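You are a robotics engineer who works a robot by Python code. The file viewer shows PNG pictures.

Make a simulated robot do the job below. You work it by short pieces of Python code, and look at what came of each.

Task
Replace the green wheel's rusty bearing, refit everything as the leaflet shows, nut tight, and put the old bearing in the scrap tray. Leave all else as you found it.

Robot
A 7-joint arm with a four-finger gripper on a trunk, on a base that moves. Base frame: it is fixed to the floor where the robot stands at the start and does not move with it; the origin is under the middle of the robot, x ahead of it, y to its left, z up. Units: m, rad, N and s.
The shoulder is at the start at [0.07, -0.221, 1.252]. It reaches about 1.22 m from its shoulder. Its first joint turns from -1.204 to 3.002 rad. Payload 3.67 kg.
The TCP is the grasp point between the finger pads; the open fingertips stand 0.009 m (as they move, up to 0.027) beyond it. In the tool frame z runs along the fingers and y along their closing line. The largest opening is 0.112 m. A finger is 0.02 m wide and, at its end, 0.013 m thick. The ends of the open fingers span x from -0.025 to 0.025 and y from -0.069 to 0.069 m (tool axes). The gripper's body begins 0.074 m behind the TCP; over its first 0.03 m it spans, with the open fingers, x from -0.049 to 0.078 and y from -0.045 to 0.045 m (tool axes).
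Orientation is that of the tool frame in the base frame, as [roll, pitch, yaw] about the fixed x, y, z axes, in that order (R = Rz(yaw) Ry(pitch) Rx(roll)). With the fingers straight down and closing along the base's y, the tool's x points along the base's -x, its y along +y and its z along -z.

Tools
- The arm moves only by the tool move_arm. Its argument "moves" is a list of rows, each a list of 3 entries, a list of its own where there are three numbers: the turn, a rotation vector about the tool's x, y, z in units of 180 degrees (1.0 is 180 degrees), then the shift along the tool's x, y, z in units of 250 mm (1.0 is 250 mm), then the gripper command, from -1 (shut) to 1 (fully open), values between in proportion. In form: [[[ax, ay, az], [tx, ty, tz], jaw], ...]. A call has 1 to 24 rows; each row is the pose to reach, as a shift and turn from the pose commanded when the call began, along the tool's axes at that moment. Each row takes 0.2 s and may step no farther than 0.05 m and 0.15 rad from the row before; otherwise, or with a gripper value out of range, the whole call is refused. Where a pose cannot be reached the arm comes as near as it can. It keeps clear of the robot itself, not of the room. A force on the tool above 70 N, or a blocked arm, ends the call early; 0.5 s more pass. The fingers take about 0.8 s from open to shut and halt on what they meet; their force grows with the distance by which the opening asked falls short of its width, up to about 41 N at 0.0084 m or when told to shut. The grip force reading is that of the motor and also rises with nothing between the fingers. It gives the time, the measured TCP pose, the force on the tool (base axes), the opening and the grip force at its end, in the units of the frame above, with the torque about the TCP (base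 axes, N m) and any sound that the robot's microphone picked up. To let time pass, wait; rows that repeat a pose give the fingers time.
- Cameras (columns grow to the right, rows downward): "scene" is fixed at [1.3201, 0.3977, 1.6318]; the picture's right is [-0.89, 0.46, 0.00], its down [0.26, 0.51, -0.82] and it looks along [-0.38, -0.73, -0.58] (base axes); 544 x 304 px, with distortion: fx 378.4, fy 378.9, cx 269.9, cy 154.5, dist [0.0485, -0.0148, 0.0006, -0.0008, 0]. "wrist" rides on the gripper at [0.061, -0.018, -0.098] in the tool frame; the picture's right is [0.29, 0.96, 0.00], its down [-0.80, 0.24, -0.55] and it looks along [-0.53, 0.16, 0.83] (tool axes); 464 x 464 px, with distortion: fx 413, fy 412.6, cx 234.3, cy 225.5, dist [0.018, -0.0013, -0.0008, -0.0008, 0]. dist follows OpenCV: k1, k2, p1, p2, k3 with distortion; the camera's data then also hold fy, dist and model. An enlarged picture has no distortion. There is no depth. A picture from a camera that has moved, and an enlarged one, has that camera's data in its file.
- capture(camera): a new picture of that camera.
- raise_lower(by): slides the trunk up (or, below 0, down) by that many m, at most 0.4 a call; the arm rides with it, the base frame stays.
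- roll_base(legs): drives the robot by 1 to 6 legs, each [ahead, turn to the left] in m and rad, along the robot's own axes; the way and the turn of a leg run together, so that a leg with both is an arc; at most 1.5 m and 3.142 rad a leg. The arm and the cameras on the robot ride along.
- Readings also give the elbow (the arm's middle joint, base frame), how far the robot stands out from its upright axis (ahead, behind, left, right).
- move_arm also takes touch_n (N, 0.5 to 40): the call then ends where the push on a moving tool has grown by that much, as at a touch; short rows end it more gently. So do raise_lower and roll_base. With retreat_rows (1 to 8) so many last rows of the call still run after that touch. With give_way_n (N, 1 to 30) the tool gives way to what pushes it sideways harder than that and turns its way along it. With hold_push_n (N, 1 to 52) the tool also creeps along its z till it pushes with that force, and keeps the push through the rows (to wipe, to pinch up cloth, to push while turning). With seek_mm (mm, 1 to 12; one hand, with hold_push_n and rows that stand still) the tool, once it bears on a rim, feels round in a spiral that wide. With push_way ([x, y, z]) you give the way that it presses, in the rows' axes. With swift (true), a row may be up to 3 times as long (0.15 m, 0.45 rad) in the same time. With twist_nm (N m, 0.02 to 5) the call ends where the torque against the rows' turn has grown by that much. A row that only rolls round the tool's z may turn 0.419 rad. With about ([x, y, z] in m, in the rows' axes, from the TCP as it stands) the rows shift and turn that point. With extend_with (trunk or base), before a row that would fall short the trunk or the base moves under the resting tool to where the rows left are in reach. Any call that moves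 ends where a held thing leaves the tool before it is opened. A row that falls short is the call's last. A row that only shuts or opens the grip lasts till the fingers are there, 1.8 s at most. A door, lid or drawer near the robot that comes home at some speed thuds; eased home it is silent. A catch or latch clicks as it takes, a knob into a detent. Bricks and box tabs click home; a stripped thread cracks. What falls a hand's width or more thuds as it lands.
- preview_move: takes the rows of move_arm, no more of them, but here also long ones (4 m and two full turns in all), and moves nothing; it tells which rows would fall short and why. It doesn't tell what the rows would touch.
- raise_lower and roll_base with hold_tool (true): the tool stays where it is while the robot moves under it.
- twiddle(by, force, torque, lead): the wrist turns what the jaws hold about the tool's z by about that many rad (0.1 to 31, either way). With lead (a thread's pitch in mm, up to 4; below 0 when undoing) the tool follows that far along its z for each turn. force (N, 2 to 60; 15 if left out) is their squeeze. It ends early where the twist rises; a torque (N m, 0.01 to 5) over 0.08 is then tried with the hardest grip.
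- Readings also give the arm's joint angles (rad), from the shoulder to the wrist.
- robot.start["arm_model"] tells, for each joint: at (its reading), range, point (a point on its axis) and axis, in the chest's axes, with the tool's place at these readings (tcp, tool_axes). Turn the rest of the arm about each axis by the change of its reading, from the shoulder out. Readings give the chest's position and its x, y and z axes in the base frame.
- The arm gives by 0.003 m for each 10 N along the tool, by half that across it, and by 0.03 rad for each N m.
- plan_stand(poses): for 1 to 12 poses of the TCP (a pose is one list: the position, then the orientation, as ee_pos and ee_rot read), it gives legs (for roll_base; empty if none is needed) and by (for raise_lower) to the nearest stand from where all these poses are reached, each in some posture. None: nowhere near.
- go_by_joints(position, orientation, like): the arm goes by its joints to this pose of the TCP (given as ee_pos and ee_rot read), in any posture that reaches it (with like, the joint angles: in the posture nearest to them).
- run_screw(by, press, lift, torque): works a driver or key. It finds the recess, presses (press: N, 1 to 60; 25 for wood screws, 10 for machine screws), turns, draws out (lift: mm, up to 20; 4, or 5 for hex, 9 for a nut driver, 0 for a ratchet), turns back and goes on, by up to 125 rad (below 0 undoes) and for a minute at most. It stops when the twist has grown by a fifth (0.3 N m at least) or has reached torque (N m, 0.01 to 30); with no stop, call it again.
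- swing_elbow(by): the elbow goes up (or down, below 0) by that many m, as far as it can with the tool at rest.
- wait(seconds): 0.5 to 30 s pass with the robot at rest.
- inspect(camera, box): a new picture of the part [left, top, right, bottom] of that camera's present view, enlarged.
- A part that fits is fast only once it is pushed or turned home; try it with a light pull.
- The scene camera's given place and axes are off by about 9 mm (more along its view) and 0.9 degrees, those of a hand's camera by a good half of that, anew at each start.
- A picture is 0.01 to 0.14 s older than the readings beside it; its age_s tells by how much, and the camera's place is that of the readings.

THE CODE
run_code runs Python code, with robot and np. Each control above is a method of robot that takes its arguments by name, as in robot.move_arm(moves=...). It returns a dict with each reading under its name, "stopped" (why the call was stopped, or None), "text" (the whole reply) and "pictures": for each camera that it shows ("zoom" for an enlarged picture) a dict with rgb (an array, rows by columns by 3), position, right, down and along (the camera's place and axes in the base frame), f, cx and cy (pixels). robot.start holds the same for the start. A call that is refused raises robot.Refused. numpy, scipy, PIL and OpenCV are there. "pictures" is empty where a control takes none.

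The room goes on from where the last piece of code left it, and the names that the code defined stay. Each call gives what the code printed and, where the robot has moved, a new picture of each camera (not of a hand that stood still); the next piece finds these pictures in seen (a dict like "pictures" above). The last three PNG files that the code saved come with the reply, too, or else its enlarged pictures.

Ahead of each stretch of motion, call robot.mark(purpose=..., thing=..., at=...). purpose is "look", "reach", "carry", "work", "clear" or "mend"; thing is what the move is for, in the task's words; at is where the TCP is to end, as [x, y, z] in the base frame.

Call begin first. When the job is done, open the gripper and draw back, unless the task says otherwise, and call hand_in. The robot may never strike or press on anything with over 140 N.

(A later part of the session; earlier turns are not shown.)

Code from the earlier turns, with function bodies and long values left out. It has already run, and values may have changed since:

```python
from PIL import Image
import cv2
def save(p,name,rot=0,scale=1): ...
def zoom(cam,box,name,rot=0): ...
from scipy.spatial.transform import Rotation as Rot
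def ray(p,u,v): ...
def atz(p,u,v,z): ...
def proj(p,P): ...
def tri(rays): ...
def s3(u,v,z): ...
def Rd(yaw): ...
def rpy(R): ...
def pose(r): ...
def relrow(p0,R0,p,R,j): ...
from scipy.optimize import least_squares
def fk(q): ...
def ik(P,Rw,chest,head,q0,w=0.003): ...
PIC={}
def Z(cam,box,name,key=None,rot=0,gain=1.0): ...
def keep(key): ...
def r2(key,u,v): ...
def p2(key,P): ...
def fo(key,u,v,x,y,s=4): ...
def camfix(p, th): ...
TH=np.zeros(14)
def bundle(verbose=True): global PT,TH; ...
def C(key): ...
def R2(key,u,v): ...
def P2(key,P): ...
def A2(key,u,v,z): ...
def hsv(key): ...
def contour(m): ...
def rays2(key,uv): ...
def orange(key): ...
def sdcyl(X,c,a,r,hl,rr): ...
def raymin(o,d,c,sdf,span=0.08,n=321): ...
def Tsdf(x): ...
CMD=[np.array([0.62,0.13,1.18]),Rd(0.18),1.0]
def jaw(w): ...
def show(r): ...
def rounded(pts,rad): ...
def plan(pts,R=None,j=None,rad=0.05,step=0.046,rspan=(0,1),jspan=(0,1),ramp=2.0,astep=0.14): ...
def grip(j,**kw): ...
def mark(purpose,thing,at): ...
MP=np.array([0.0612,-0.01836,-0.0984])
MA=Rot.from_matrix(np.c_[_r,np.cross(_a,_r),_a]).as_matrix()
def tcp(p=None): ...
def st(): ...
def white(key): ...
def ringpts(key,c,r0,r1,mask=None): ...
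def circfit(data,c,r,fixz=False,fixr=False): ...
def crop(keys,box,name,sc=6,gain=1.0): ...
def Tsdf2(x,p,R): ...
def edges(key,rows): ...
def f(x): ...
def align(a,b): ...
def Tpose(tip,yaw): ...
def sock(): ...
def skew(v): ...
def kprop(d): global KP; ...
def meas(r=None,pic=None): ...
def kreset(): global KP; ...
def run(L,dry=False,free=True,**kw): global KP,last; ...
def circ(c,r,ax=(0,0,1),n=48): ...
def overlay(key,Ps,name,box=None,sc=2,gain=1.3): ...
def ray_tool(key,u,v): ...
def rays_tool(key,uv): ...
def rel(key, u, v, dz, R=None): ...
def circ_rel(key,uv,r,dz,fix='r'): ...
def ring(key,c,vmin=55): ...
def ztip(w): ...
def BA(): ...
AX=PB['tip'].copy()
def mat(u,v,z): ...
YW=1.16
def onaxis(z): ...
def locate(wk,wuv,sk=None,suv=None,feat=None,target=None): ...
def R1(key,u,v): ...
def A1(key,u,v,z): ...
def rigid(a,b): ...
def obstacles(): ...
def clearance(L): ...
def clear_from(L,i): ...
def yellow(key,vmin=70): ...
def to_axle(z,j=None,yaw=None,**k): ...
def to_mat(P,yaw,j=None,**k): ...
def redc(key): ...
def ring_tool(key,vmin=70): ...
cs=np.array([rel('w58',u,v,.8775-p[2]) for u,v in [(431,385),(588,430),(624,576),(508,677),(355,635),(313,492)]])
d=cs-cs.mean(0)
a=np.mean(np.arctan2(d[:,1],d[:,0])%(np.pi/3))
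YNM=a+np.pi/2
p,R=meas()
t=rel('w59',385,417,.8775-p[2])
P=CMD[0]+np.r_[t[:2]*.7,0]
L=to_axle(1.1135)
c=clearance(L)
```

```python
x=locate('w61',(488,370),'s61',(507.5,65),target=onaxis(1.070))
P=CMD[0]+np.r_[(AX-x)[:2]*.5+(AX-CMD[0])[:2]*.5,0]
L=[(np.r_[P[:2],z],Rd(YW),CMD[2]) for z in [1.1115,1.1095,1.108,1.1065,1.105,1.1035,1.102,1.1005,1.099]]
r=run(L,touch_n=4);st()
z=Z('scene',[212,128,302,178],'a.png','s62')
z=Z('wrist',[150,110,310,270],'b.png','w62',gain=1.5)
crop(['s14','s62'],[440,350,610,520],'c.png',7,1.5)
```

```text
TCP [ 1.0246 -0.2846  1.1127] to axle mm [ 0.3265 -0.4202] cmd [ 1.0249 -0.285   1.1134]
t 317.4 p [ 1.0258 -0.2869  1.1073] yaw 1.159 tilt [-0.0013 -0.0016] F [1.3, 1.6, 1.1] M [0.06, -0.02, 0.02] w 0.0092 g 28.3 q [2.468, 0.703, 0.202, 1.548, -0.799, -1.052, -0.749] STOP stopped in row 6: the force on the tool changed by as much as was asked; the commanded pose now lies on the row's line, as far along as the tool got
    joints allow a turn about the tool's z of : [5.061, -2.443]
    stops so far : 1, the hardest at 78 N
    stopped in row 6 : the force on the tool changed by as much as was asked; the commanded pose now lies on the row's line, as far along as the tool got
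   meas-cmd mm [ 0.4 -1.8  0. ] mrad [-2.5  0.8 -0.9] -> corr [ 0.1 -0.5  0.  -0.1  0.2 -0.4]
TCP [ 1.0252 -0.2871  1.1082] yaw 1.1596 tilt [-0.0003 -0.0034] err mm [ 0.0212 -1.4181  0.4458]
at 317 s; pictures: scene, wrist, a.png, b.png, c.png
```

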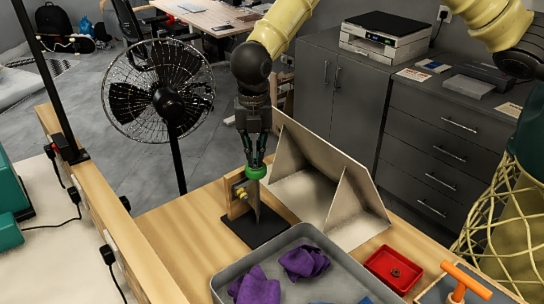

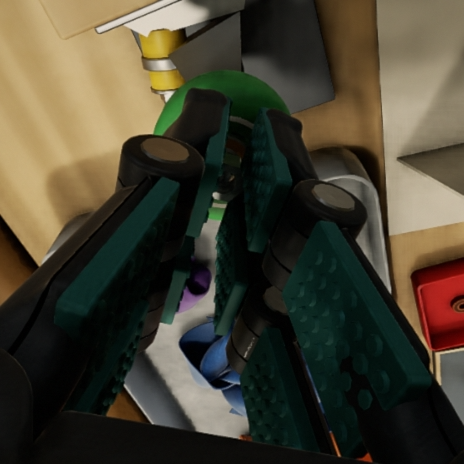

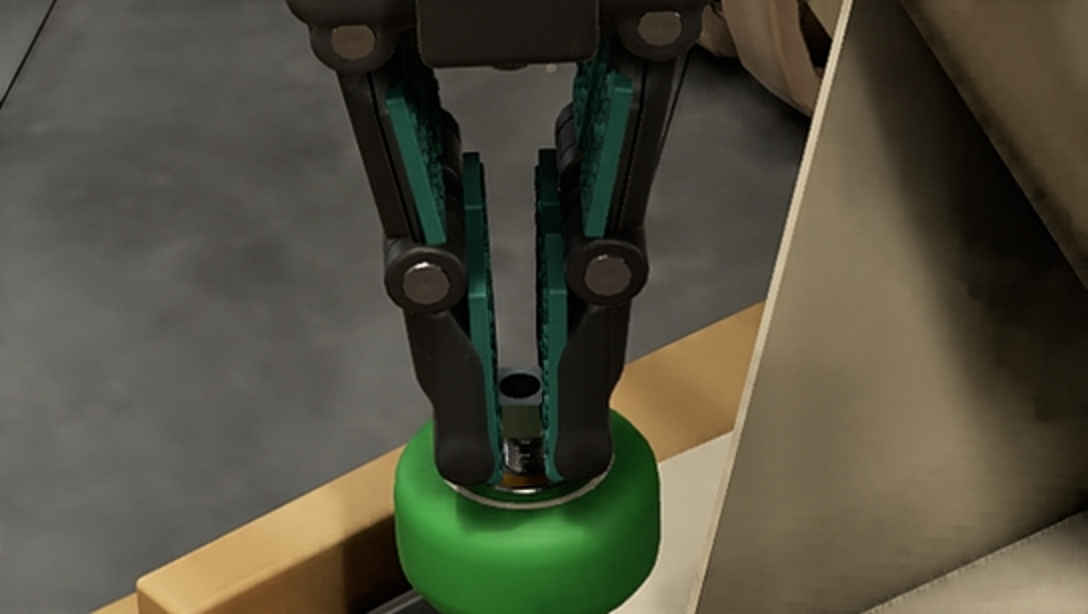

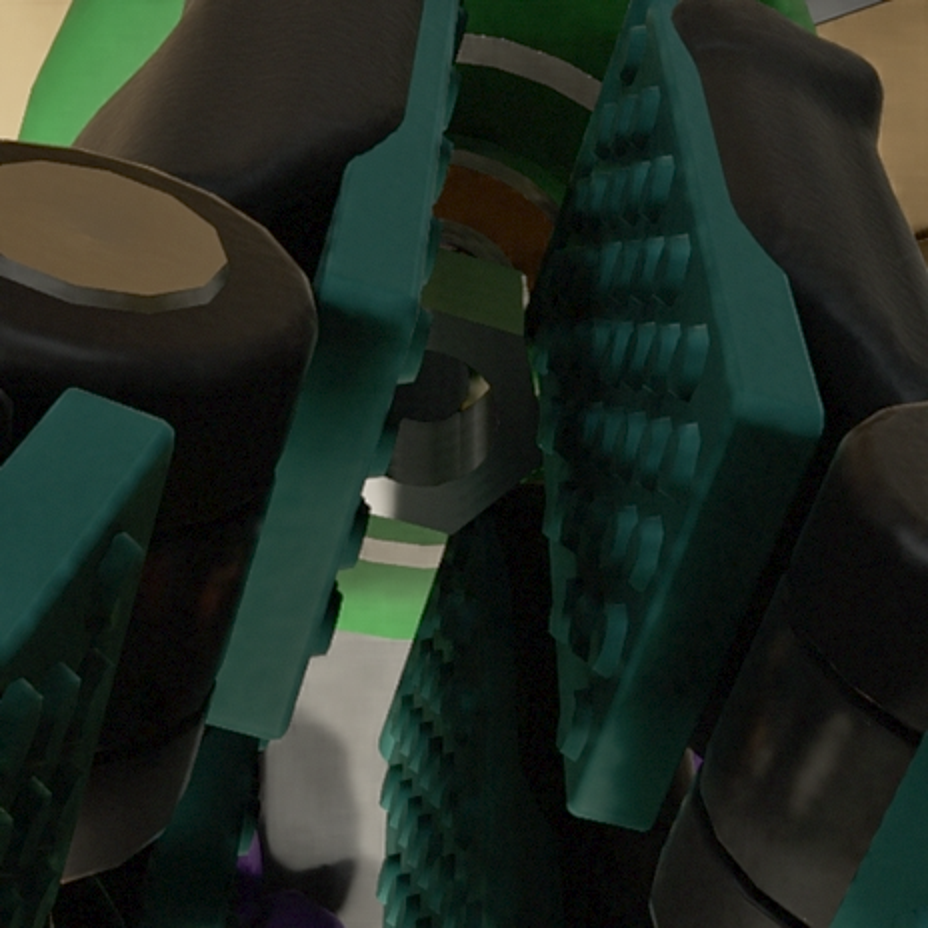

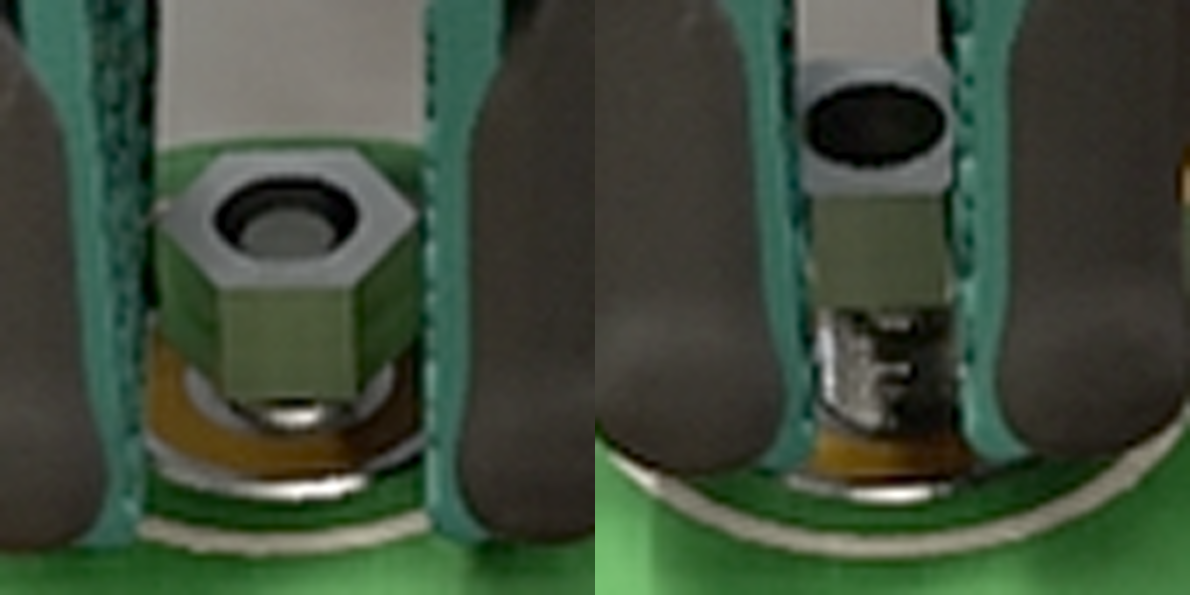

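```python
x=locate('w62',(421,379),'s62',(505.5,34))
P=CMD[0]+np.r_[(AX-x)[:2]*.6,0];print(P)
L=[(np.r_[P[:2],z],Rd(YW),CMD[2]) for z in [1.108,1.108,1.107,1.106,1.105,1.104,1.103,1.102,1.1005,1.099]]
r=run(L,touch_n=4);st()
z=Z('scene',[212,128,302,178],'a.png','s62')
z=Z('wrist',[150,110,310,270],'b.png','w62',gain=1.8)
crop(['s14','s62'],[440,350,610,520],'c.png',7,1.5)
```

```text
TCP [ 1.0247 -0.2861  1.108 ] to axle mm [0.2471 1.0672] cmd [ 1.0252 -0.2857  1.1077]
[ 1.0253 -0.285   1.1077]
t 319.3 p [ 1.0252 -0.2862  1.1052] yaw 1.158 tilt [-0.0019 -0.0003] F [-0.5, 3.1, -0.7] M [0.08, 0.05, 0.02] w 0.0092 g 28.0 q [2.463, 0.703, 0.204, 1.546, -0.798, -1.051, -0.75] STOP stopped in row 7: the force on the tool changed by as much as was asked; the commanded pose now lies on the row's line, as far along as the tool got
    joints allow a turn about the tool's z of : [5.061, -2.443]
    stops so far : 1, the hardest at 78 N
    stopped in row 7 : the force on the tool changed by as much as was asked; the commanded pose now lies on the row's line, as far along as the tool got
   meas-cmd mm [-0. -1.  0.]
TCP [ 1.0255 -0.2859  1.1059] yaw 1.1607 tilt [-0.0012 -0.002 ] err mm [ 0.1173 -0.8121  0.3405]
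at 319 s; pictures: scene, wrist, a.png, b.png, c.png
```

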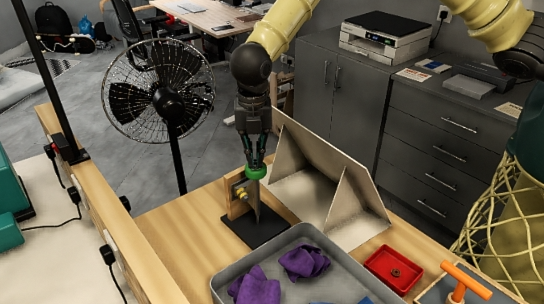

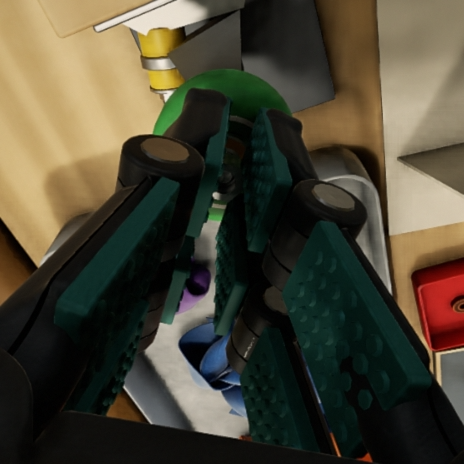

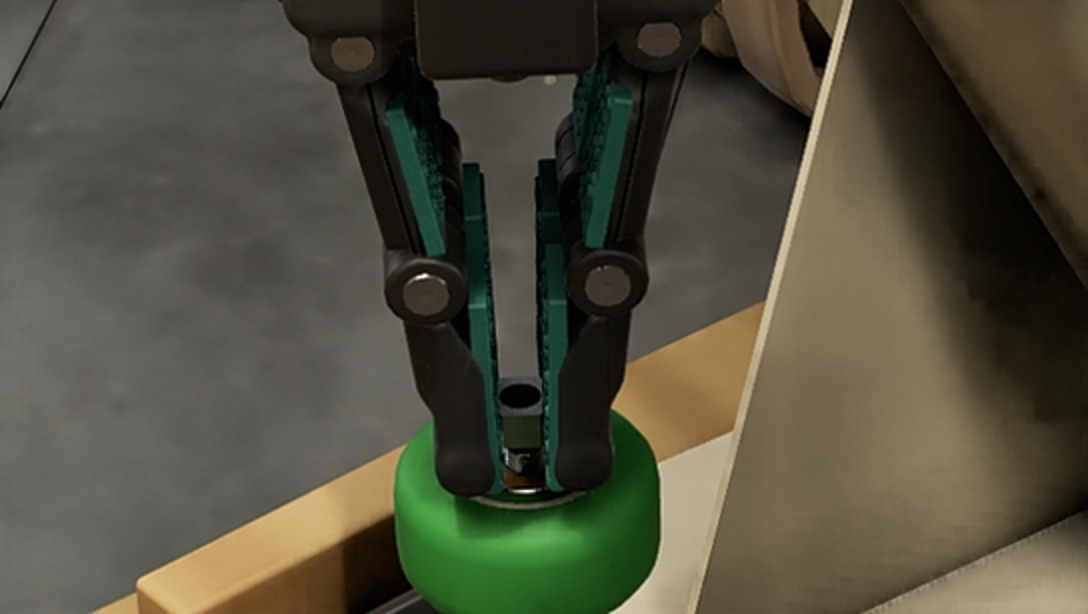

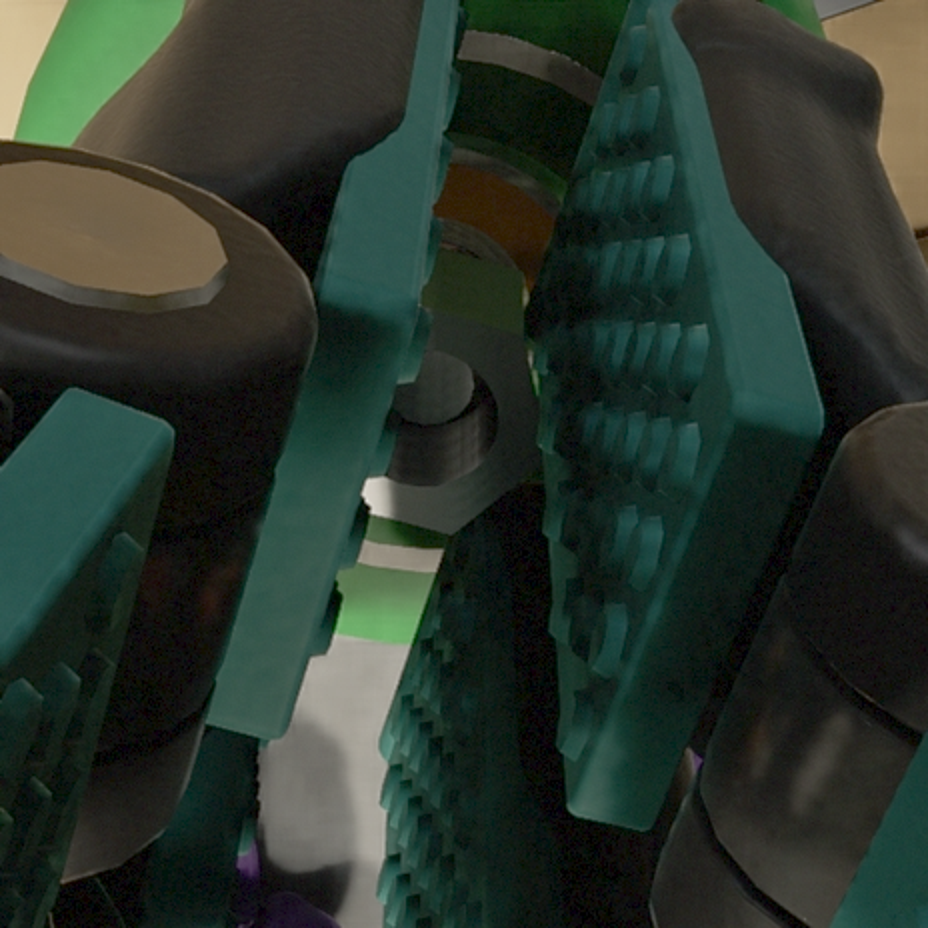

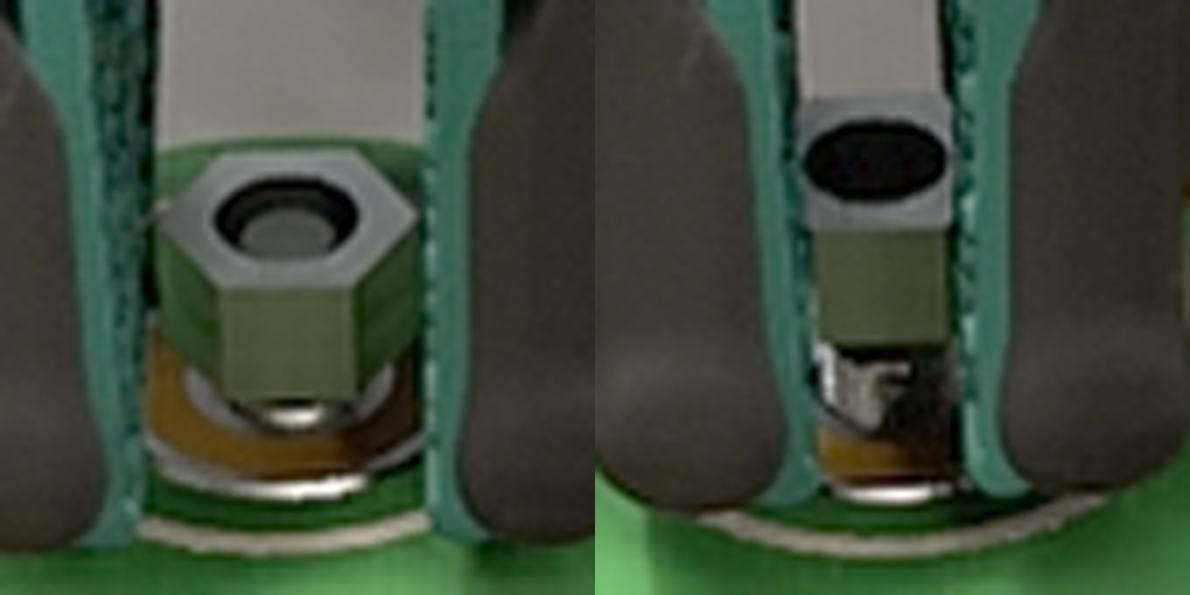

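```python
P=CMD[0]+[-.0001,.0006,0]
L=[(np.r_[P[:2],z],Rd(YW),CMD[2]) for z in [1.1054,1.105,1.104,1.103,1.102,1.101,1.100,1.099]]
r=run(L,touch_n=5);st()
z=Z('scene',[212,128,302,178],'a.png','s62')
crop(['s14','s62'],[440,350,610,520],'a.png',7,1.5)
```

```text
t 321.3 p [ 1.025  -0.2853  1.1037] yaw 1.160 tilt [ 0.0012 -0.0038] F [2.5, 0.5, 2.6] M [0.01, -0.04, 0.01] w 0.0092 g 27.8 q [2.463, 0.7, 0.201, 1.55, -0.799, -1.044, -0.747] STOP stopped in row 8: the force on the tool changed by as much as was asked; the commanded pose now lies on the row's line, as far along as the tool got
    joints allow a turn about the tool's z of : [5.061, -2.443]
    stops so far : 1, the hardest at 78 N
    stopped in row 8 : the force on the tool changed by as much as was asked; the commanded pose now lies on the row's line, as far along as the tool got
   meas-cmd mm [-0.2 -0.6  0. ]
TCP [ 1.0251 -0.2847  1.1055] yaw 1.1604 tilt [-0.0001 -0.0004] err mm [-0.1661 -0.2592  0.8978]
at 321 s; pictures: scene, wrist, a.png
```

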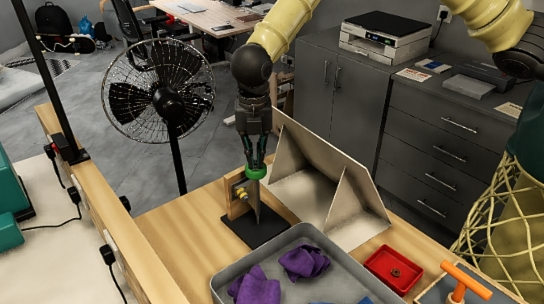

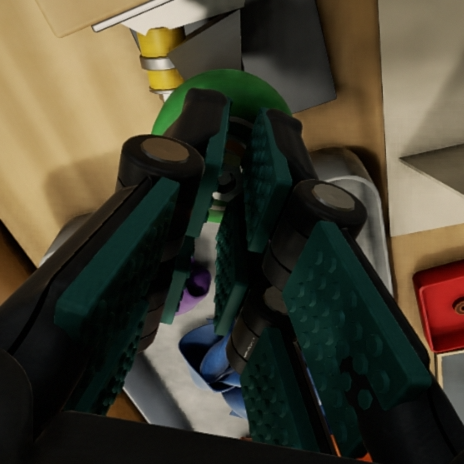

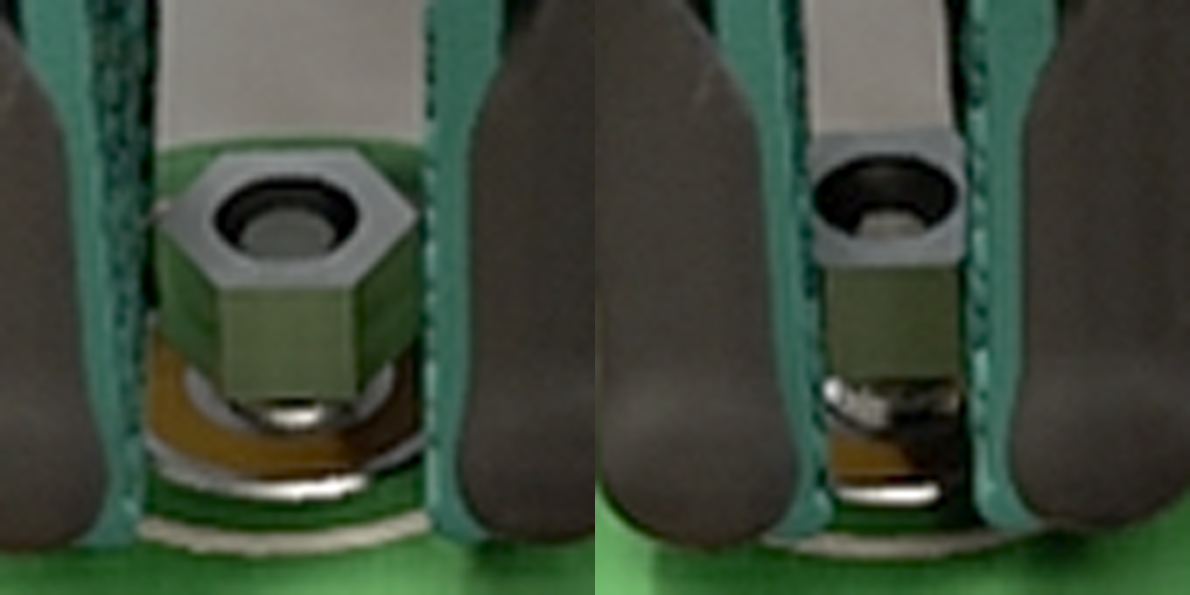

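```python
mark('work','axle nut, spin on by hand',onaxis(1.1))
r=run([(CMD[0]+[.0002,0,-.0002],Rd(YW),CMD[2])],free=False)
r=robot.twiddle(by=27.2,force=15,lead=1.06);last=r;print(r['text']);kreset();st()
z=Z('scene',[212,128,302,178],'a.png','s63')
z=Z('wrist',[150,110,310,270],'b.png','w63',gain=1.5)
crop(['s4b','s63'],[440,370,610,520],'c.png',7,1.3)
```

```text
t 321.6 p [ 1.025  -0.2853  1.1037] yaw 1.160 tilt [ 0.0004 -0.0056] F [1.3, -0.9, 2.5] M [-0.03, -0.03, 0.0] w 0.0092 g 28.2 q [2.463, 0.7, 0.201, 1.55, -0.799, -1.044, -0.747]  
    joints allow a turn about the tool's z of : [5.061, -2.443]
    stops so far : 1, the hardest at 78 N
   meas-cmd mm [-0.4 -0.5  0.2]
time_s: 389.3
ee_pos: [1.0252, -0.2854, 1.1001]
ee_rot: [-3.141, -0.005, -2.195]
contact_force: [-0.1, -0.9, -0.3]
mean force: [0.92, 0.22, -0.02]
moment: [0.06, 0.0, -0.02]
gripper_width: 0.0152
grip_force: 0.1
joint angles: [2.477, 0.517, -0.016, 1.55, -0.501, -0.918, -0.726]
elbow: [0.6296, -0.3533, 1.5881]
trunk travel left (down, up): [-0.702, 0.138]
robot x, y, heading: [0.1424, 0.0165, 0.245]
stands out: [0.832, 0.28, 0.3, 0.586]
chest position: [0.1465, 0.0169, 1.2539]
chest axes: [[0.9694, 0.2453, -0.0001], [-0.2453, 0.9694, 0.0006], [0.0003, -0.0005, 1.0]]
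stops so far: 1, the hardest at 78 N
fingers rolled: 25.325
strokes: 12
stopped: it turns too hard, or the strokes slip, at about 0.43 N m
TCP [ 1.0249 -0.2844  1.0993] yaw 0.9465 tilt [-0.0019 -0.0024] err mm [-0.1547  0.523  -0.3936]
at 389 s; pictures: scene, wrist, a.png, b.png, c.png
```

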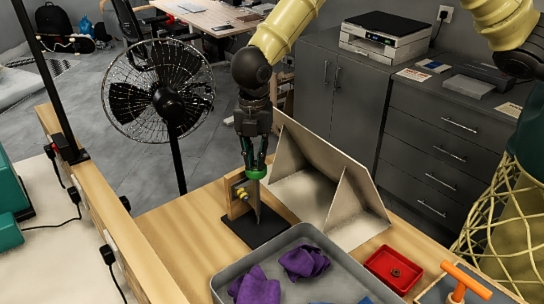

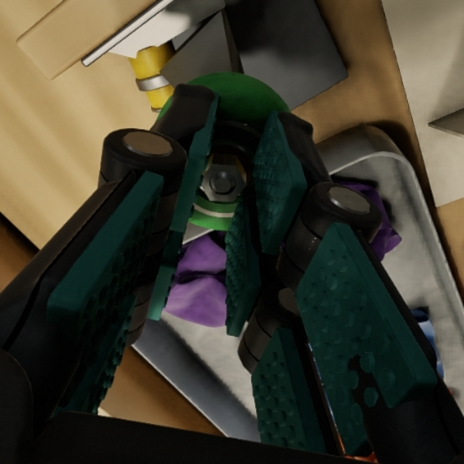

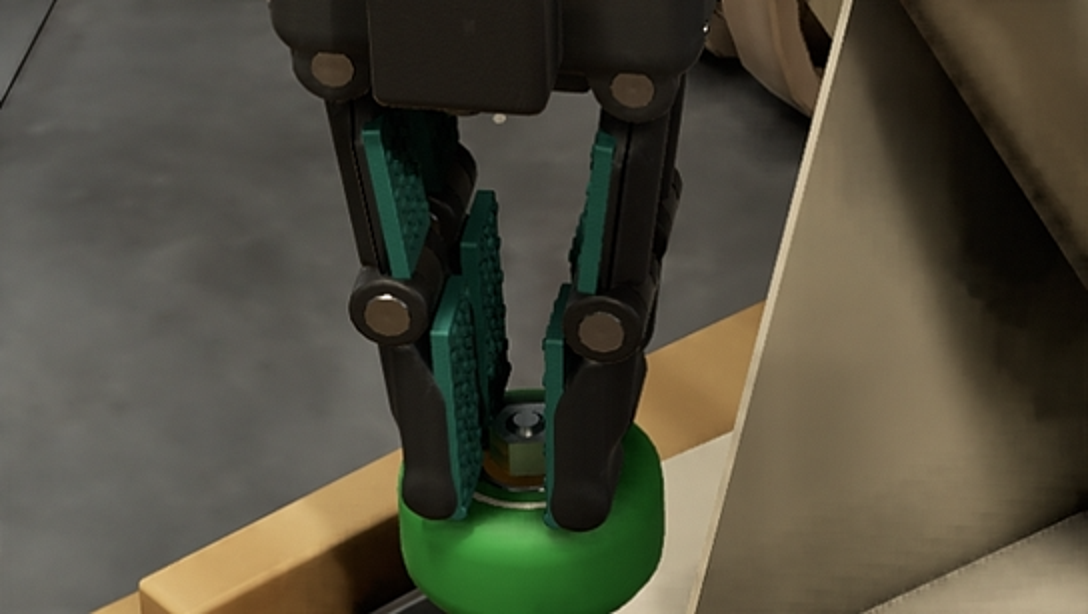

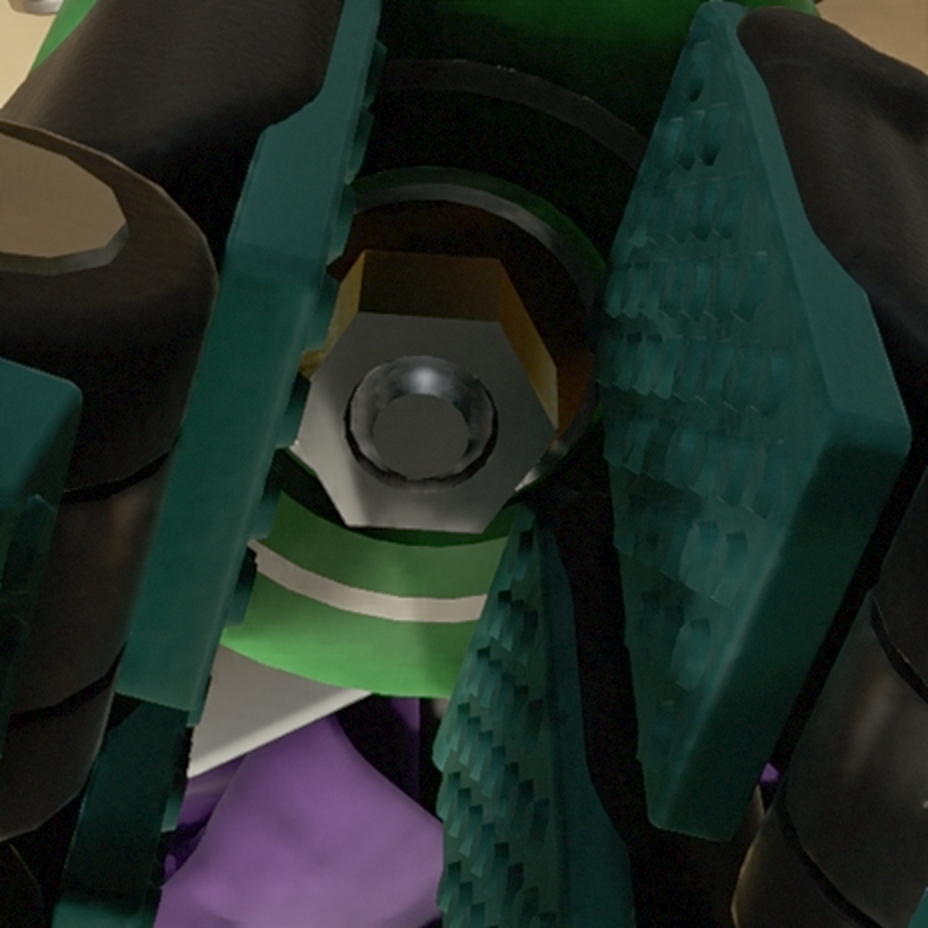

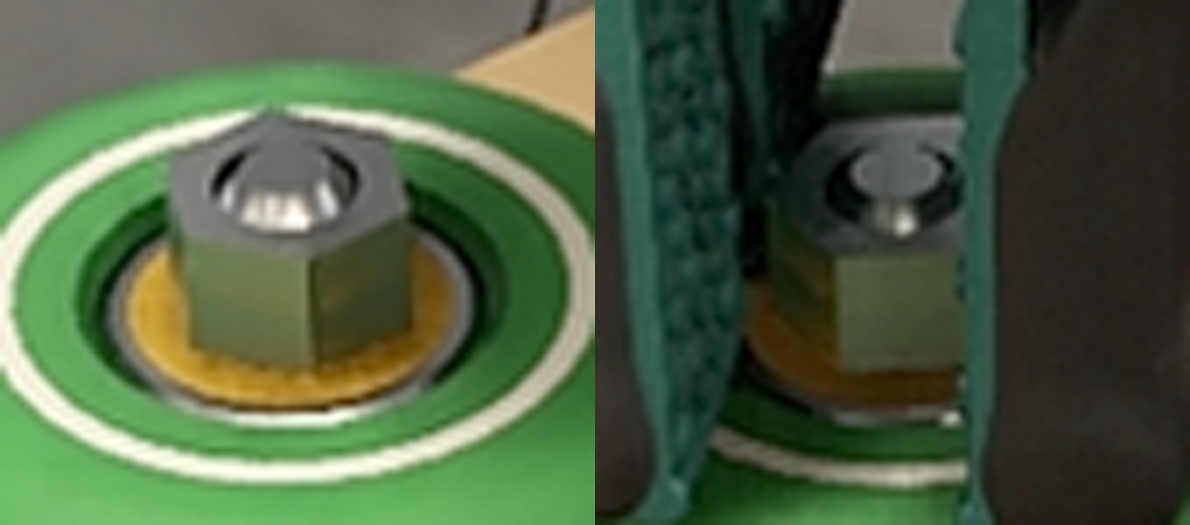

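```python
CMD[2]=jaw(.0152)
z=Z('scene',[245,165,425,267],'a.png','s64b')
z=Z('scene',[210,150,300,250],'b.png','s64')
z=Z('scene',[330,110,500,300],'c.png','s64c')
a=PIC['s35']['rgb'][70:240,10:150];b=PIC['s64c']['rgb'][70:240,10:150]
g=lambda im:(255*(im.mean(2)/255)**.6).astype(np.uint8)
Image.fromarray(cv2.resize(np.dstack([g(a),g(b),g(b)]),None,fx=6,fy=6,interpolation=cv2.INTER_CUBIC)).save('c.png')
p,R=meas()
cs=np.array([rel('w63',u,v,1.0791-p[2]) for u,v in [(359,312),(500,321),(557,431),(483,533),(345,525)]]);t=rel('w63',421,423,1.0791-p[2]);d=cs-t
print(t+p,np.degrees(np.arctan2(d[:,1],d[:,0]))%60)
print(A2('s63',140,581,1.025)-A2('s62',136,581,1.025),A2('s63',526,418,AX[2])-A2('s18',522.5,417,AX[2]))
```

```text
[ 1.0251 -0.2848  1.0791] [36.6653 35.9217 37.3887 36.8754 36.9316]
[-0.0007  0.0004  0.    ] [-0.0005  0.0006  0.    ]
at 389 s; pictures: a.png, b.png, c.png
```

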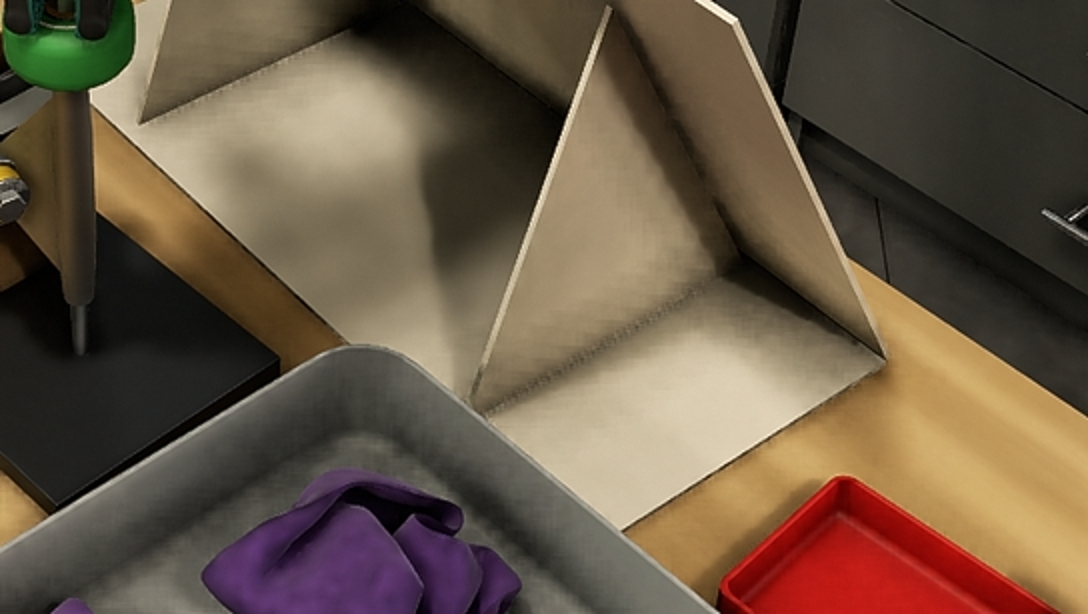

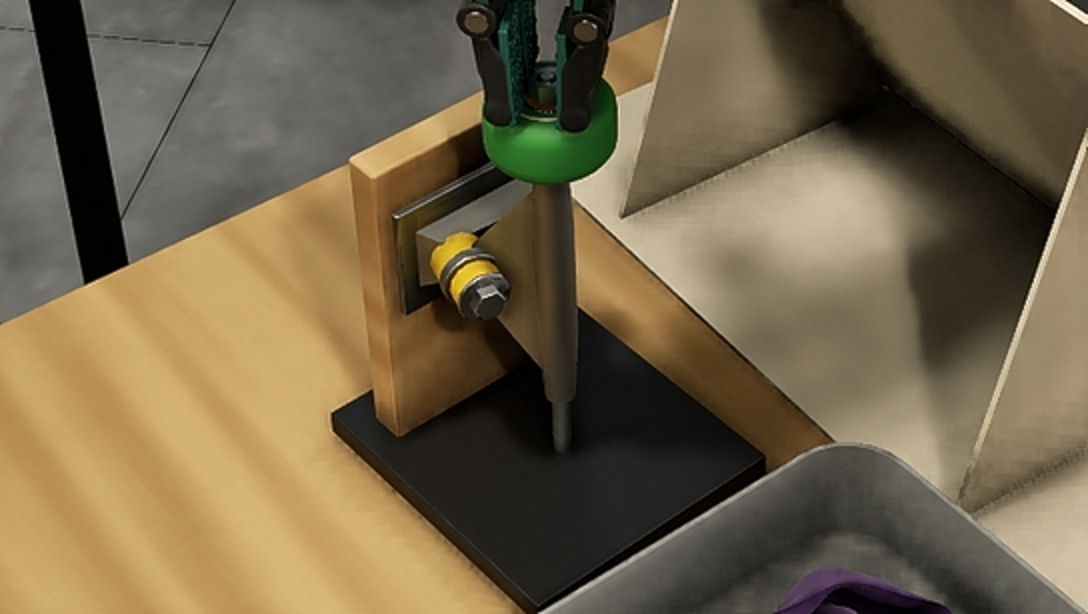

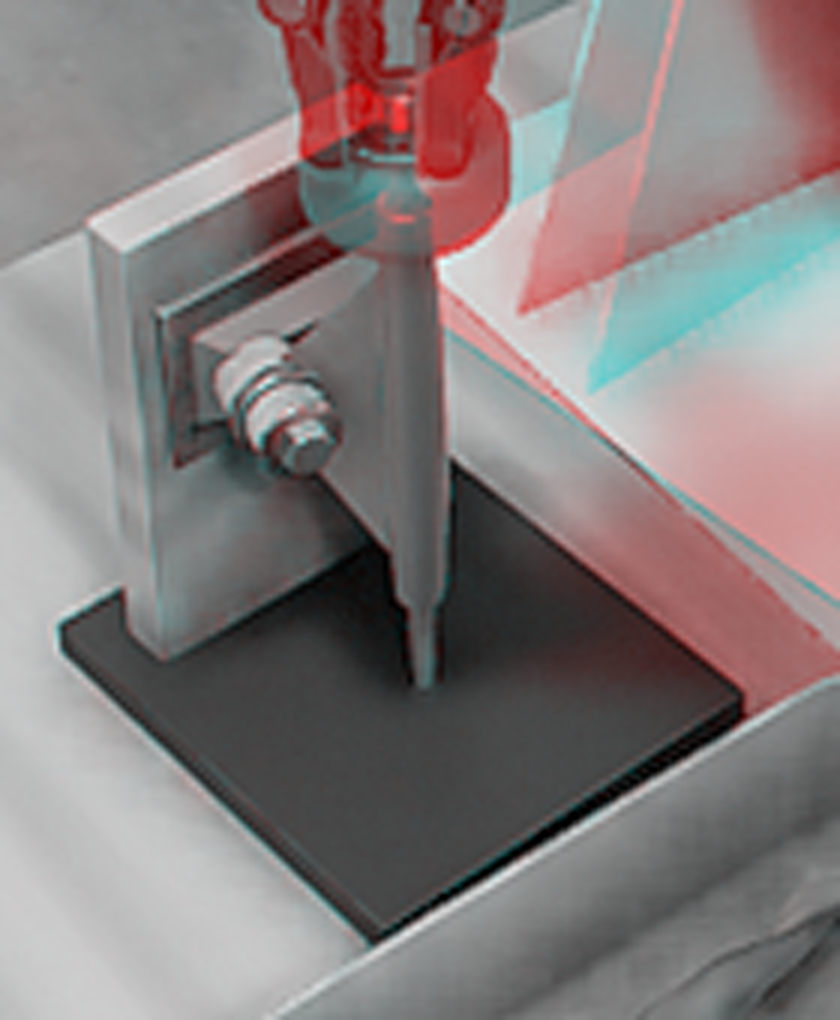

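```python
from scipy.ndimage import map_coordinates,gaussian_filter
def tool2px(key,X):
    p=PIC[key];A=MA@Rot.from_rotvec(TH[3:6]).as_matrix();q=(X-MP-TH[:3])@A
    return np.stack([p['cx']+p['f']*q[...,0]/q[...,2],p['cy']+p['f']*q[...,1]/q[...,2]],-1)
def edge_circle(key,uv,z,r,w=.00035):
    im=gaussian_filter(PIC[key]['rgb'].astype(float).mean(2),.6)
    o,d=ray_tool(key,*uv);c=o+d*(z-o[2])/d[2]
    for it in range(3):
        a=np.linspace(0,2*np.pi,120,endpoint=False);rr=r+np.linspace(-w,w,41);U=np.c_[np.cos(a),np.sin(a),0*a]
        px=tool2px(key,c+U[:,None,:]*rr[None,:,None]);I=map_coordinates(im,[px[...,1],px[...,0]],order=3)
        G=np.abs(np.gradient(I,axis=1));k=G.argmax(1);ok=(k>1)&(k<39);re=rr[k]
        s=least_squares(lambda x:(re[ok]-x[2]-U[ok,:2]@x[:2])*1e3,[0,0,r],loss='cauchy',f_scale=.04,x_scale=1e-3);c=c+np.r_[s.x[:2],0];r=s.x[2]
    return c,r
ex=np.array([MP[0]+TH[0],MP[1]+TH[1]]);el=np.linalg.norm(ex);ex/=el
for k,tip,hole,z in [('w11',(517,388),(516,381),.0367),('w12',(414,420),(415,411),.0192),('w14',(420,392),(420,402),.0218),('w63',(421,436),(421,423),.0206)]:
    a,ra=edge_circle(k,tip,z,.0026);b,rb=edge_circle(k,hole,z,.00415)
    o=MP+TH[:3];e=(o-b)[:2];sl=np.linalg.norm(e)/(z-o[2]);e/=np.linalg.norm(e)
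    print(k,'radii',round(ra*1e3,2),round(rb*1e3,2),'tip above nut mm',round(-((a-b)[:2]@e)/sl*1e3,3),'side',round(np.cross(np.r_[e,0],a-b)[2]*1e3,3))
crop(['w12','w14','w63'],[300,290,550,540],'a.png',4,1.8)
```

```text
w11 radii 2.61 4.18 tip above nut mm 0.834 side 0.013
w12 radii 2.61 4.17 tip above nut mm 0.806 side -0.002
w14 radii 2.56 4.17 tip above nut mm -1.284 side -0.028
w63 radii 2.63 4.21 tip above nut mm 1.248 side 0.008
at 389 s; pictures: a.png
```

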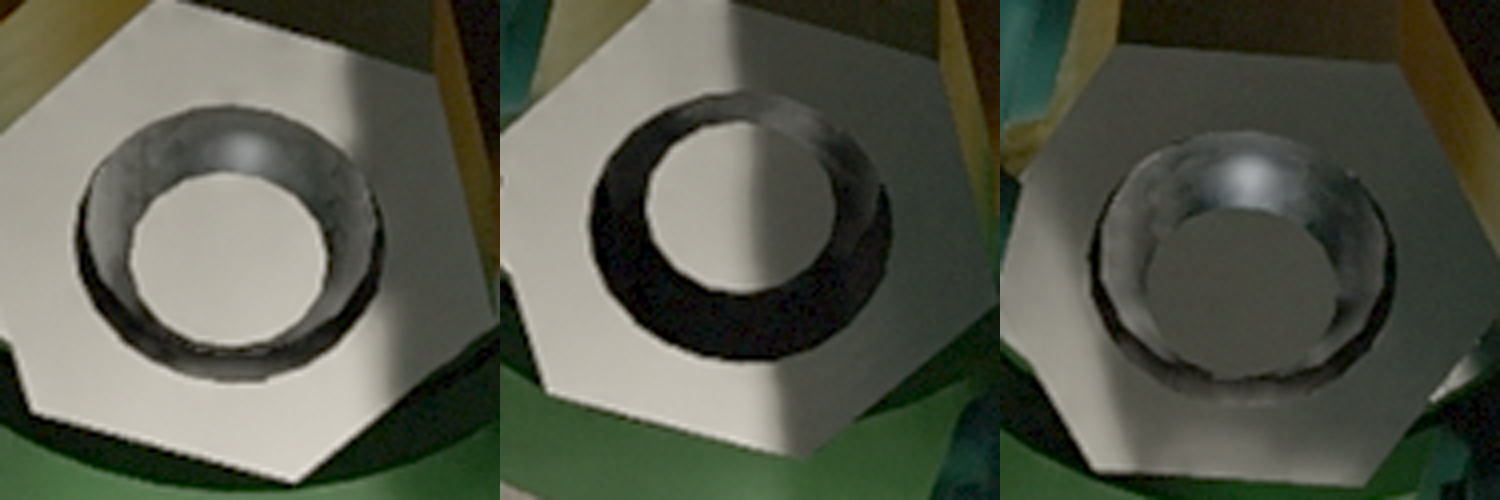

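```python
AX=np.array([1.0244,-.2845,AX[2]])
z=Z('scene',[408,250,504,304],'a.png','s65t')
c5=contour(orange('s65t'))[::8];c5=c5[(c5[:,1]<510)|(c5[:,0]>700)]
def f(x): return np.r_[raymin(*rays2('s65t',c5),x[:3],Tsdf(x))*1000,(x[2]-.9638)*1e5,x[4]*1e3]
s=least_squares(f,np.r_[.758,.134,.9638,0,0,.17,.0103,.05,.0092],loss='soft_l1',f_scale=.3,x_scale=.001);print(s.x,np.median(np.abs(s.fun)))
TC=s.x[:3].copy();YT=s.x[5]+np.pi/2
mark('clear','axle nut',onaxis(1.15))
L=[(CMD[0]+[0,0,.001],CMD[1],jaw(.021))];sv=list(CMD);CMD[:]=L[0]
L+=to_mat(TC+[0,0,.055],YT,jaw(.05),jspan=(.3,.7));CMD[:]=sv
run(L,dry=True);c=clearance(L)
if c['leaflet']>.015 and c['Tbar']>.01:
    mark('reach','T-handle nut tool',TC)
    r=run(L);st()
    z=Z('wrist',[0,0,464,464],'a.png','w66')
    z=Z('scene',[212,128,302,178],'b.png','s66')
    crop(['s4b','s66'],[440,370,610,520],'b.png',7,1.1)
```

```text
[0.7584 0.1335 0.9638 0.0021 0.     0.1633 0.0103 0.05   0.0094] 0.0654196786594721
19 every row is in reach
clearance {'leaflet': 0.039, 'Tbar': 0.015, 'axle': -0.004, 'bin': 0.083}
t 393.8 p [0.7586 0.1337 1.0184] yaw 1.730 tilt [-0.0049 -0.0048] F [0.0, 0.9, -0.6] M [-0.01, -0.02, 0.02] w 0.0503 g 0.0 q [2.468, 0.014, 0.407, 2.053, -0.538, -0.531, -0.688]  
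    joints allow a turn about the tool's z of : [1.571, -2.793]
    stops so far : 1, the hardest at 78 N
   meas-cmd mm [-0.6  0.7 -0.2] mrad [-5.   4.9 -3.9] -> corr [-0.4  0.4 -0.2 -2.3  2.8 -0.8]
TCP [0.7568 0.1346 1.0187] yaw 1.7309 tilt [-0.005  -0.0052] err mm [-1.1747  0.6821  0.1556]
at 394 s; pictures: scene, wrist, a.png, b.png
```

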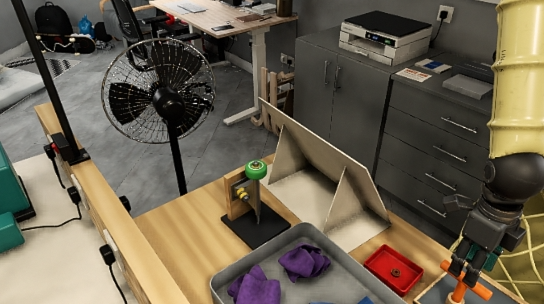

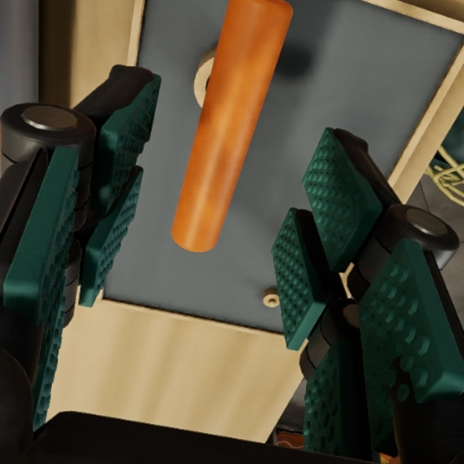

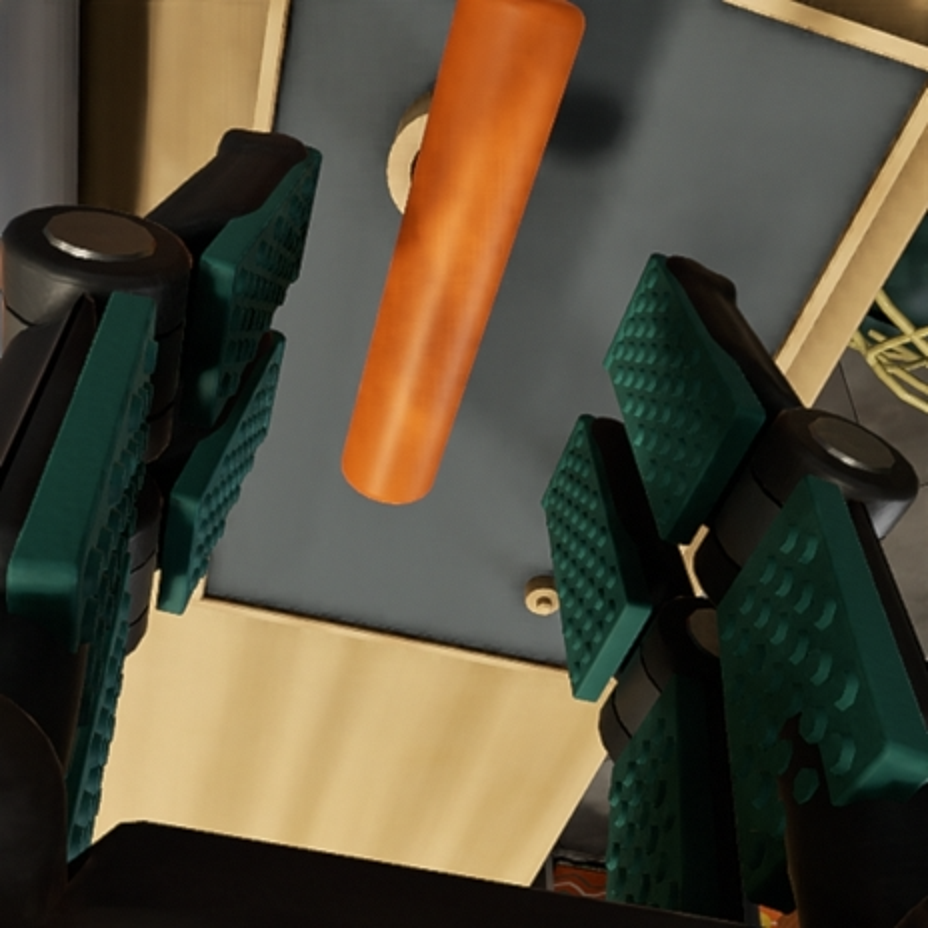

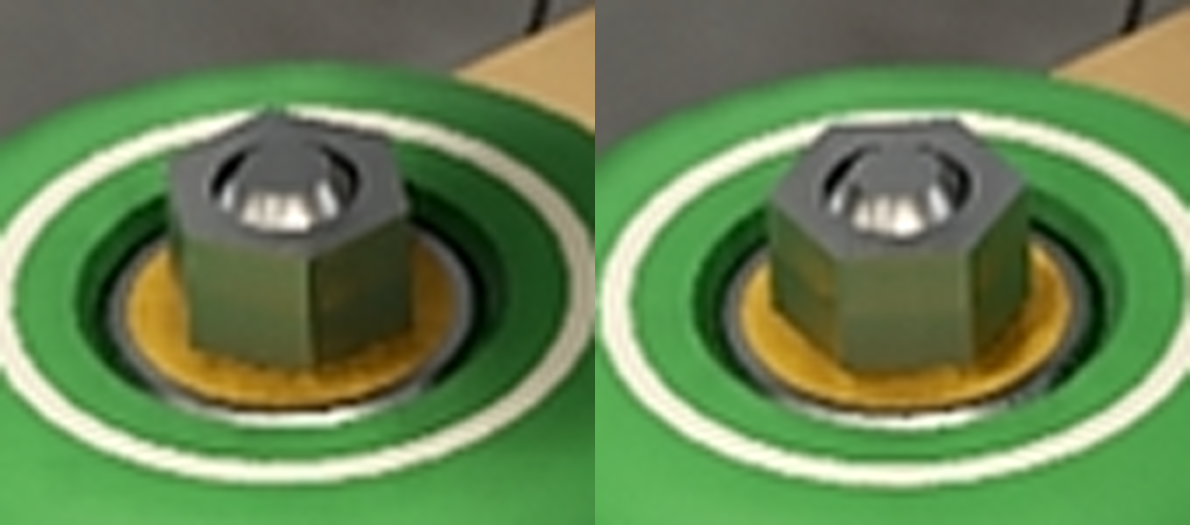

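```python
P=TC+[0,0,-.0005]
r=run(plan([P],Rd(YT),jaw(.034),step=.02)+[(P,Rd(YT),jaw(.026)),(P,Rd(YT),-1)],free=False);st()
TG=list(CMD);z=Z('scene',[410,253,500,304],'c.png','s67h')
YK=np.radians(66.8)
L=plan([np.r_[CMD[0][:2],1.25],onaxis(1.26),onaxis(1.184)],Rd(YK),-1,rad=[.15,.055],rspan=(.2,.85),ramp=3);run(L,dry=True)
if abs(r['gripper_width']-.02)<.002:
    mark('carry','T-handle nut tool to the axle nut',onaxis(1.165))
    r=run(L);st()
    z=Z('scene',[212,128,302,178],'a.png','s68')
    z=Z('wrist',[0,0,464,464],'b.png','w68')
```

```text
t 395.9 p [0.7578 0.1357 0.963 ] yaw 1.728 tilt [-0.002   0.0027] F [0.4, -0.6, 1.7] M [-0.04, -0.03, -0.03] w 0.0199 g 40.9 q [2.382, -0.033, 0.368, 2.04, -0.56, -0.429, -0.668]  
    mean force : [0.3, 0.16, 0.53]
    joints allow a turn about the tool's z of : [1.571, -2.793]
    stops so far : 1, the hardest at 78 N
   meas-cmd mm [-0.3  1.7  0.3]
TCP [0.7583 0.1347 0.9642] yaw 1.7294 tilt [-0.0031  0.0035] err mm [-0.0588  1.1881  0.8876]
20 every row is in reach
t 400.5 p [ 1.0262 -0.2814  1.1827] yaw 1.166 tilt [ 0.0046 -0.0009] F [1.4, 0.2, -0.9] M [0.01, -0.03, 0.0] w 0.0199 g 40.8 q [2.569, 0.548, 0.044, 1.515, -0.555, -1.065, -0.909]  
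    joints allow a turn about the tool's z of : [4.887, -2.443]
    stops so far : 1, the hardest at 78 N
   meas-cmd mm [ 1.2  3.3 -1.2] mrad [ 0.2 -4.5  0.7] -> corr [ 0.9  1.6 -0.5 -0.3  0.3  2.3]
TCP [ 1.0251 -0.281   1.1829] yaw 1.1675 tilt [0.0043 0.0014] err mm [-0.2215  1.9779 -0.622 ]
at 401 s; pictures: scene, wrist, c.png, a.png, b.png
```

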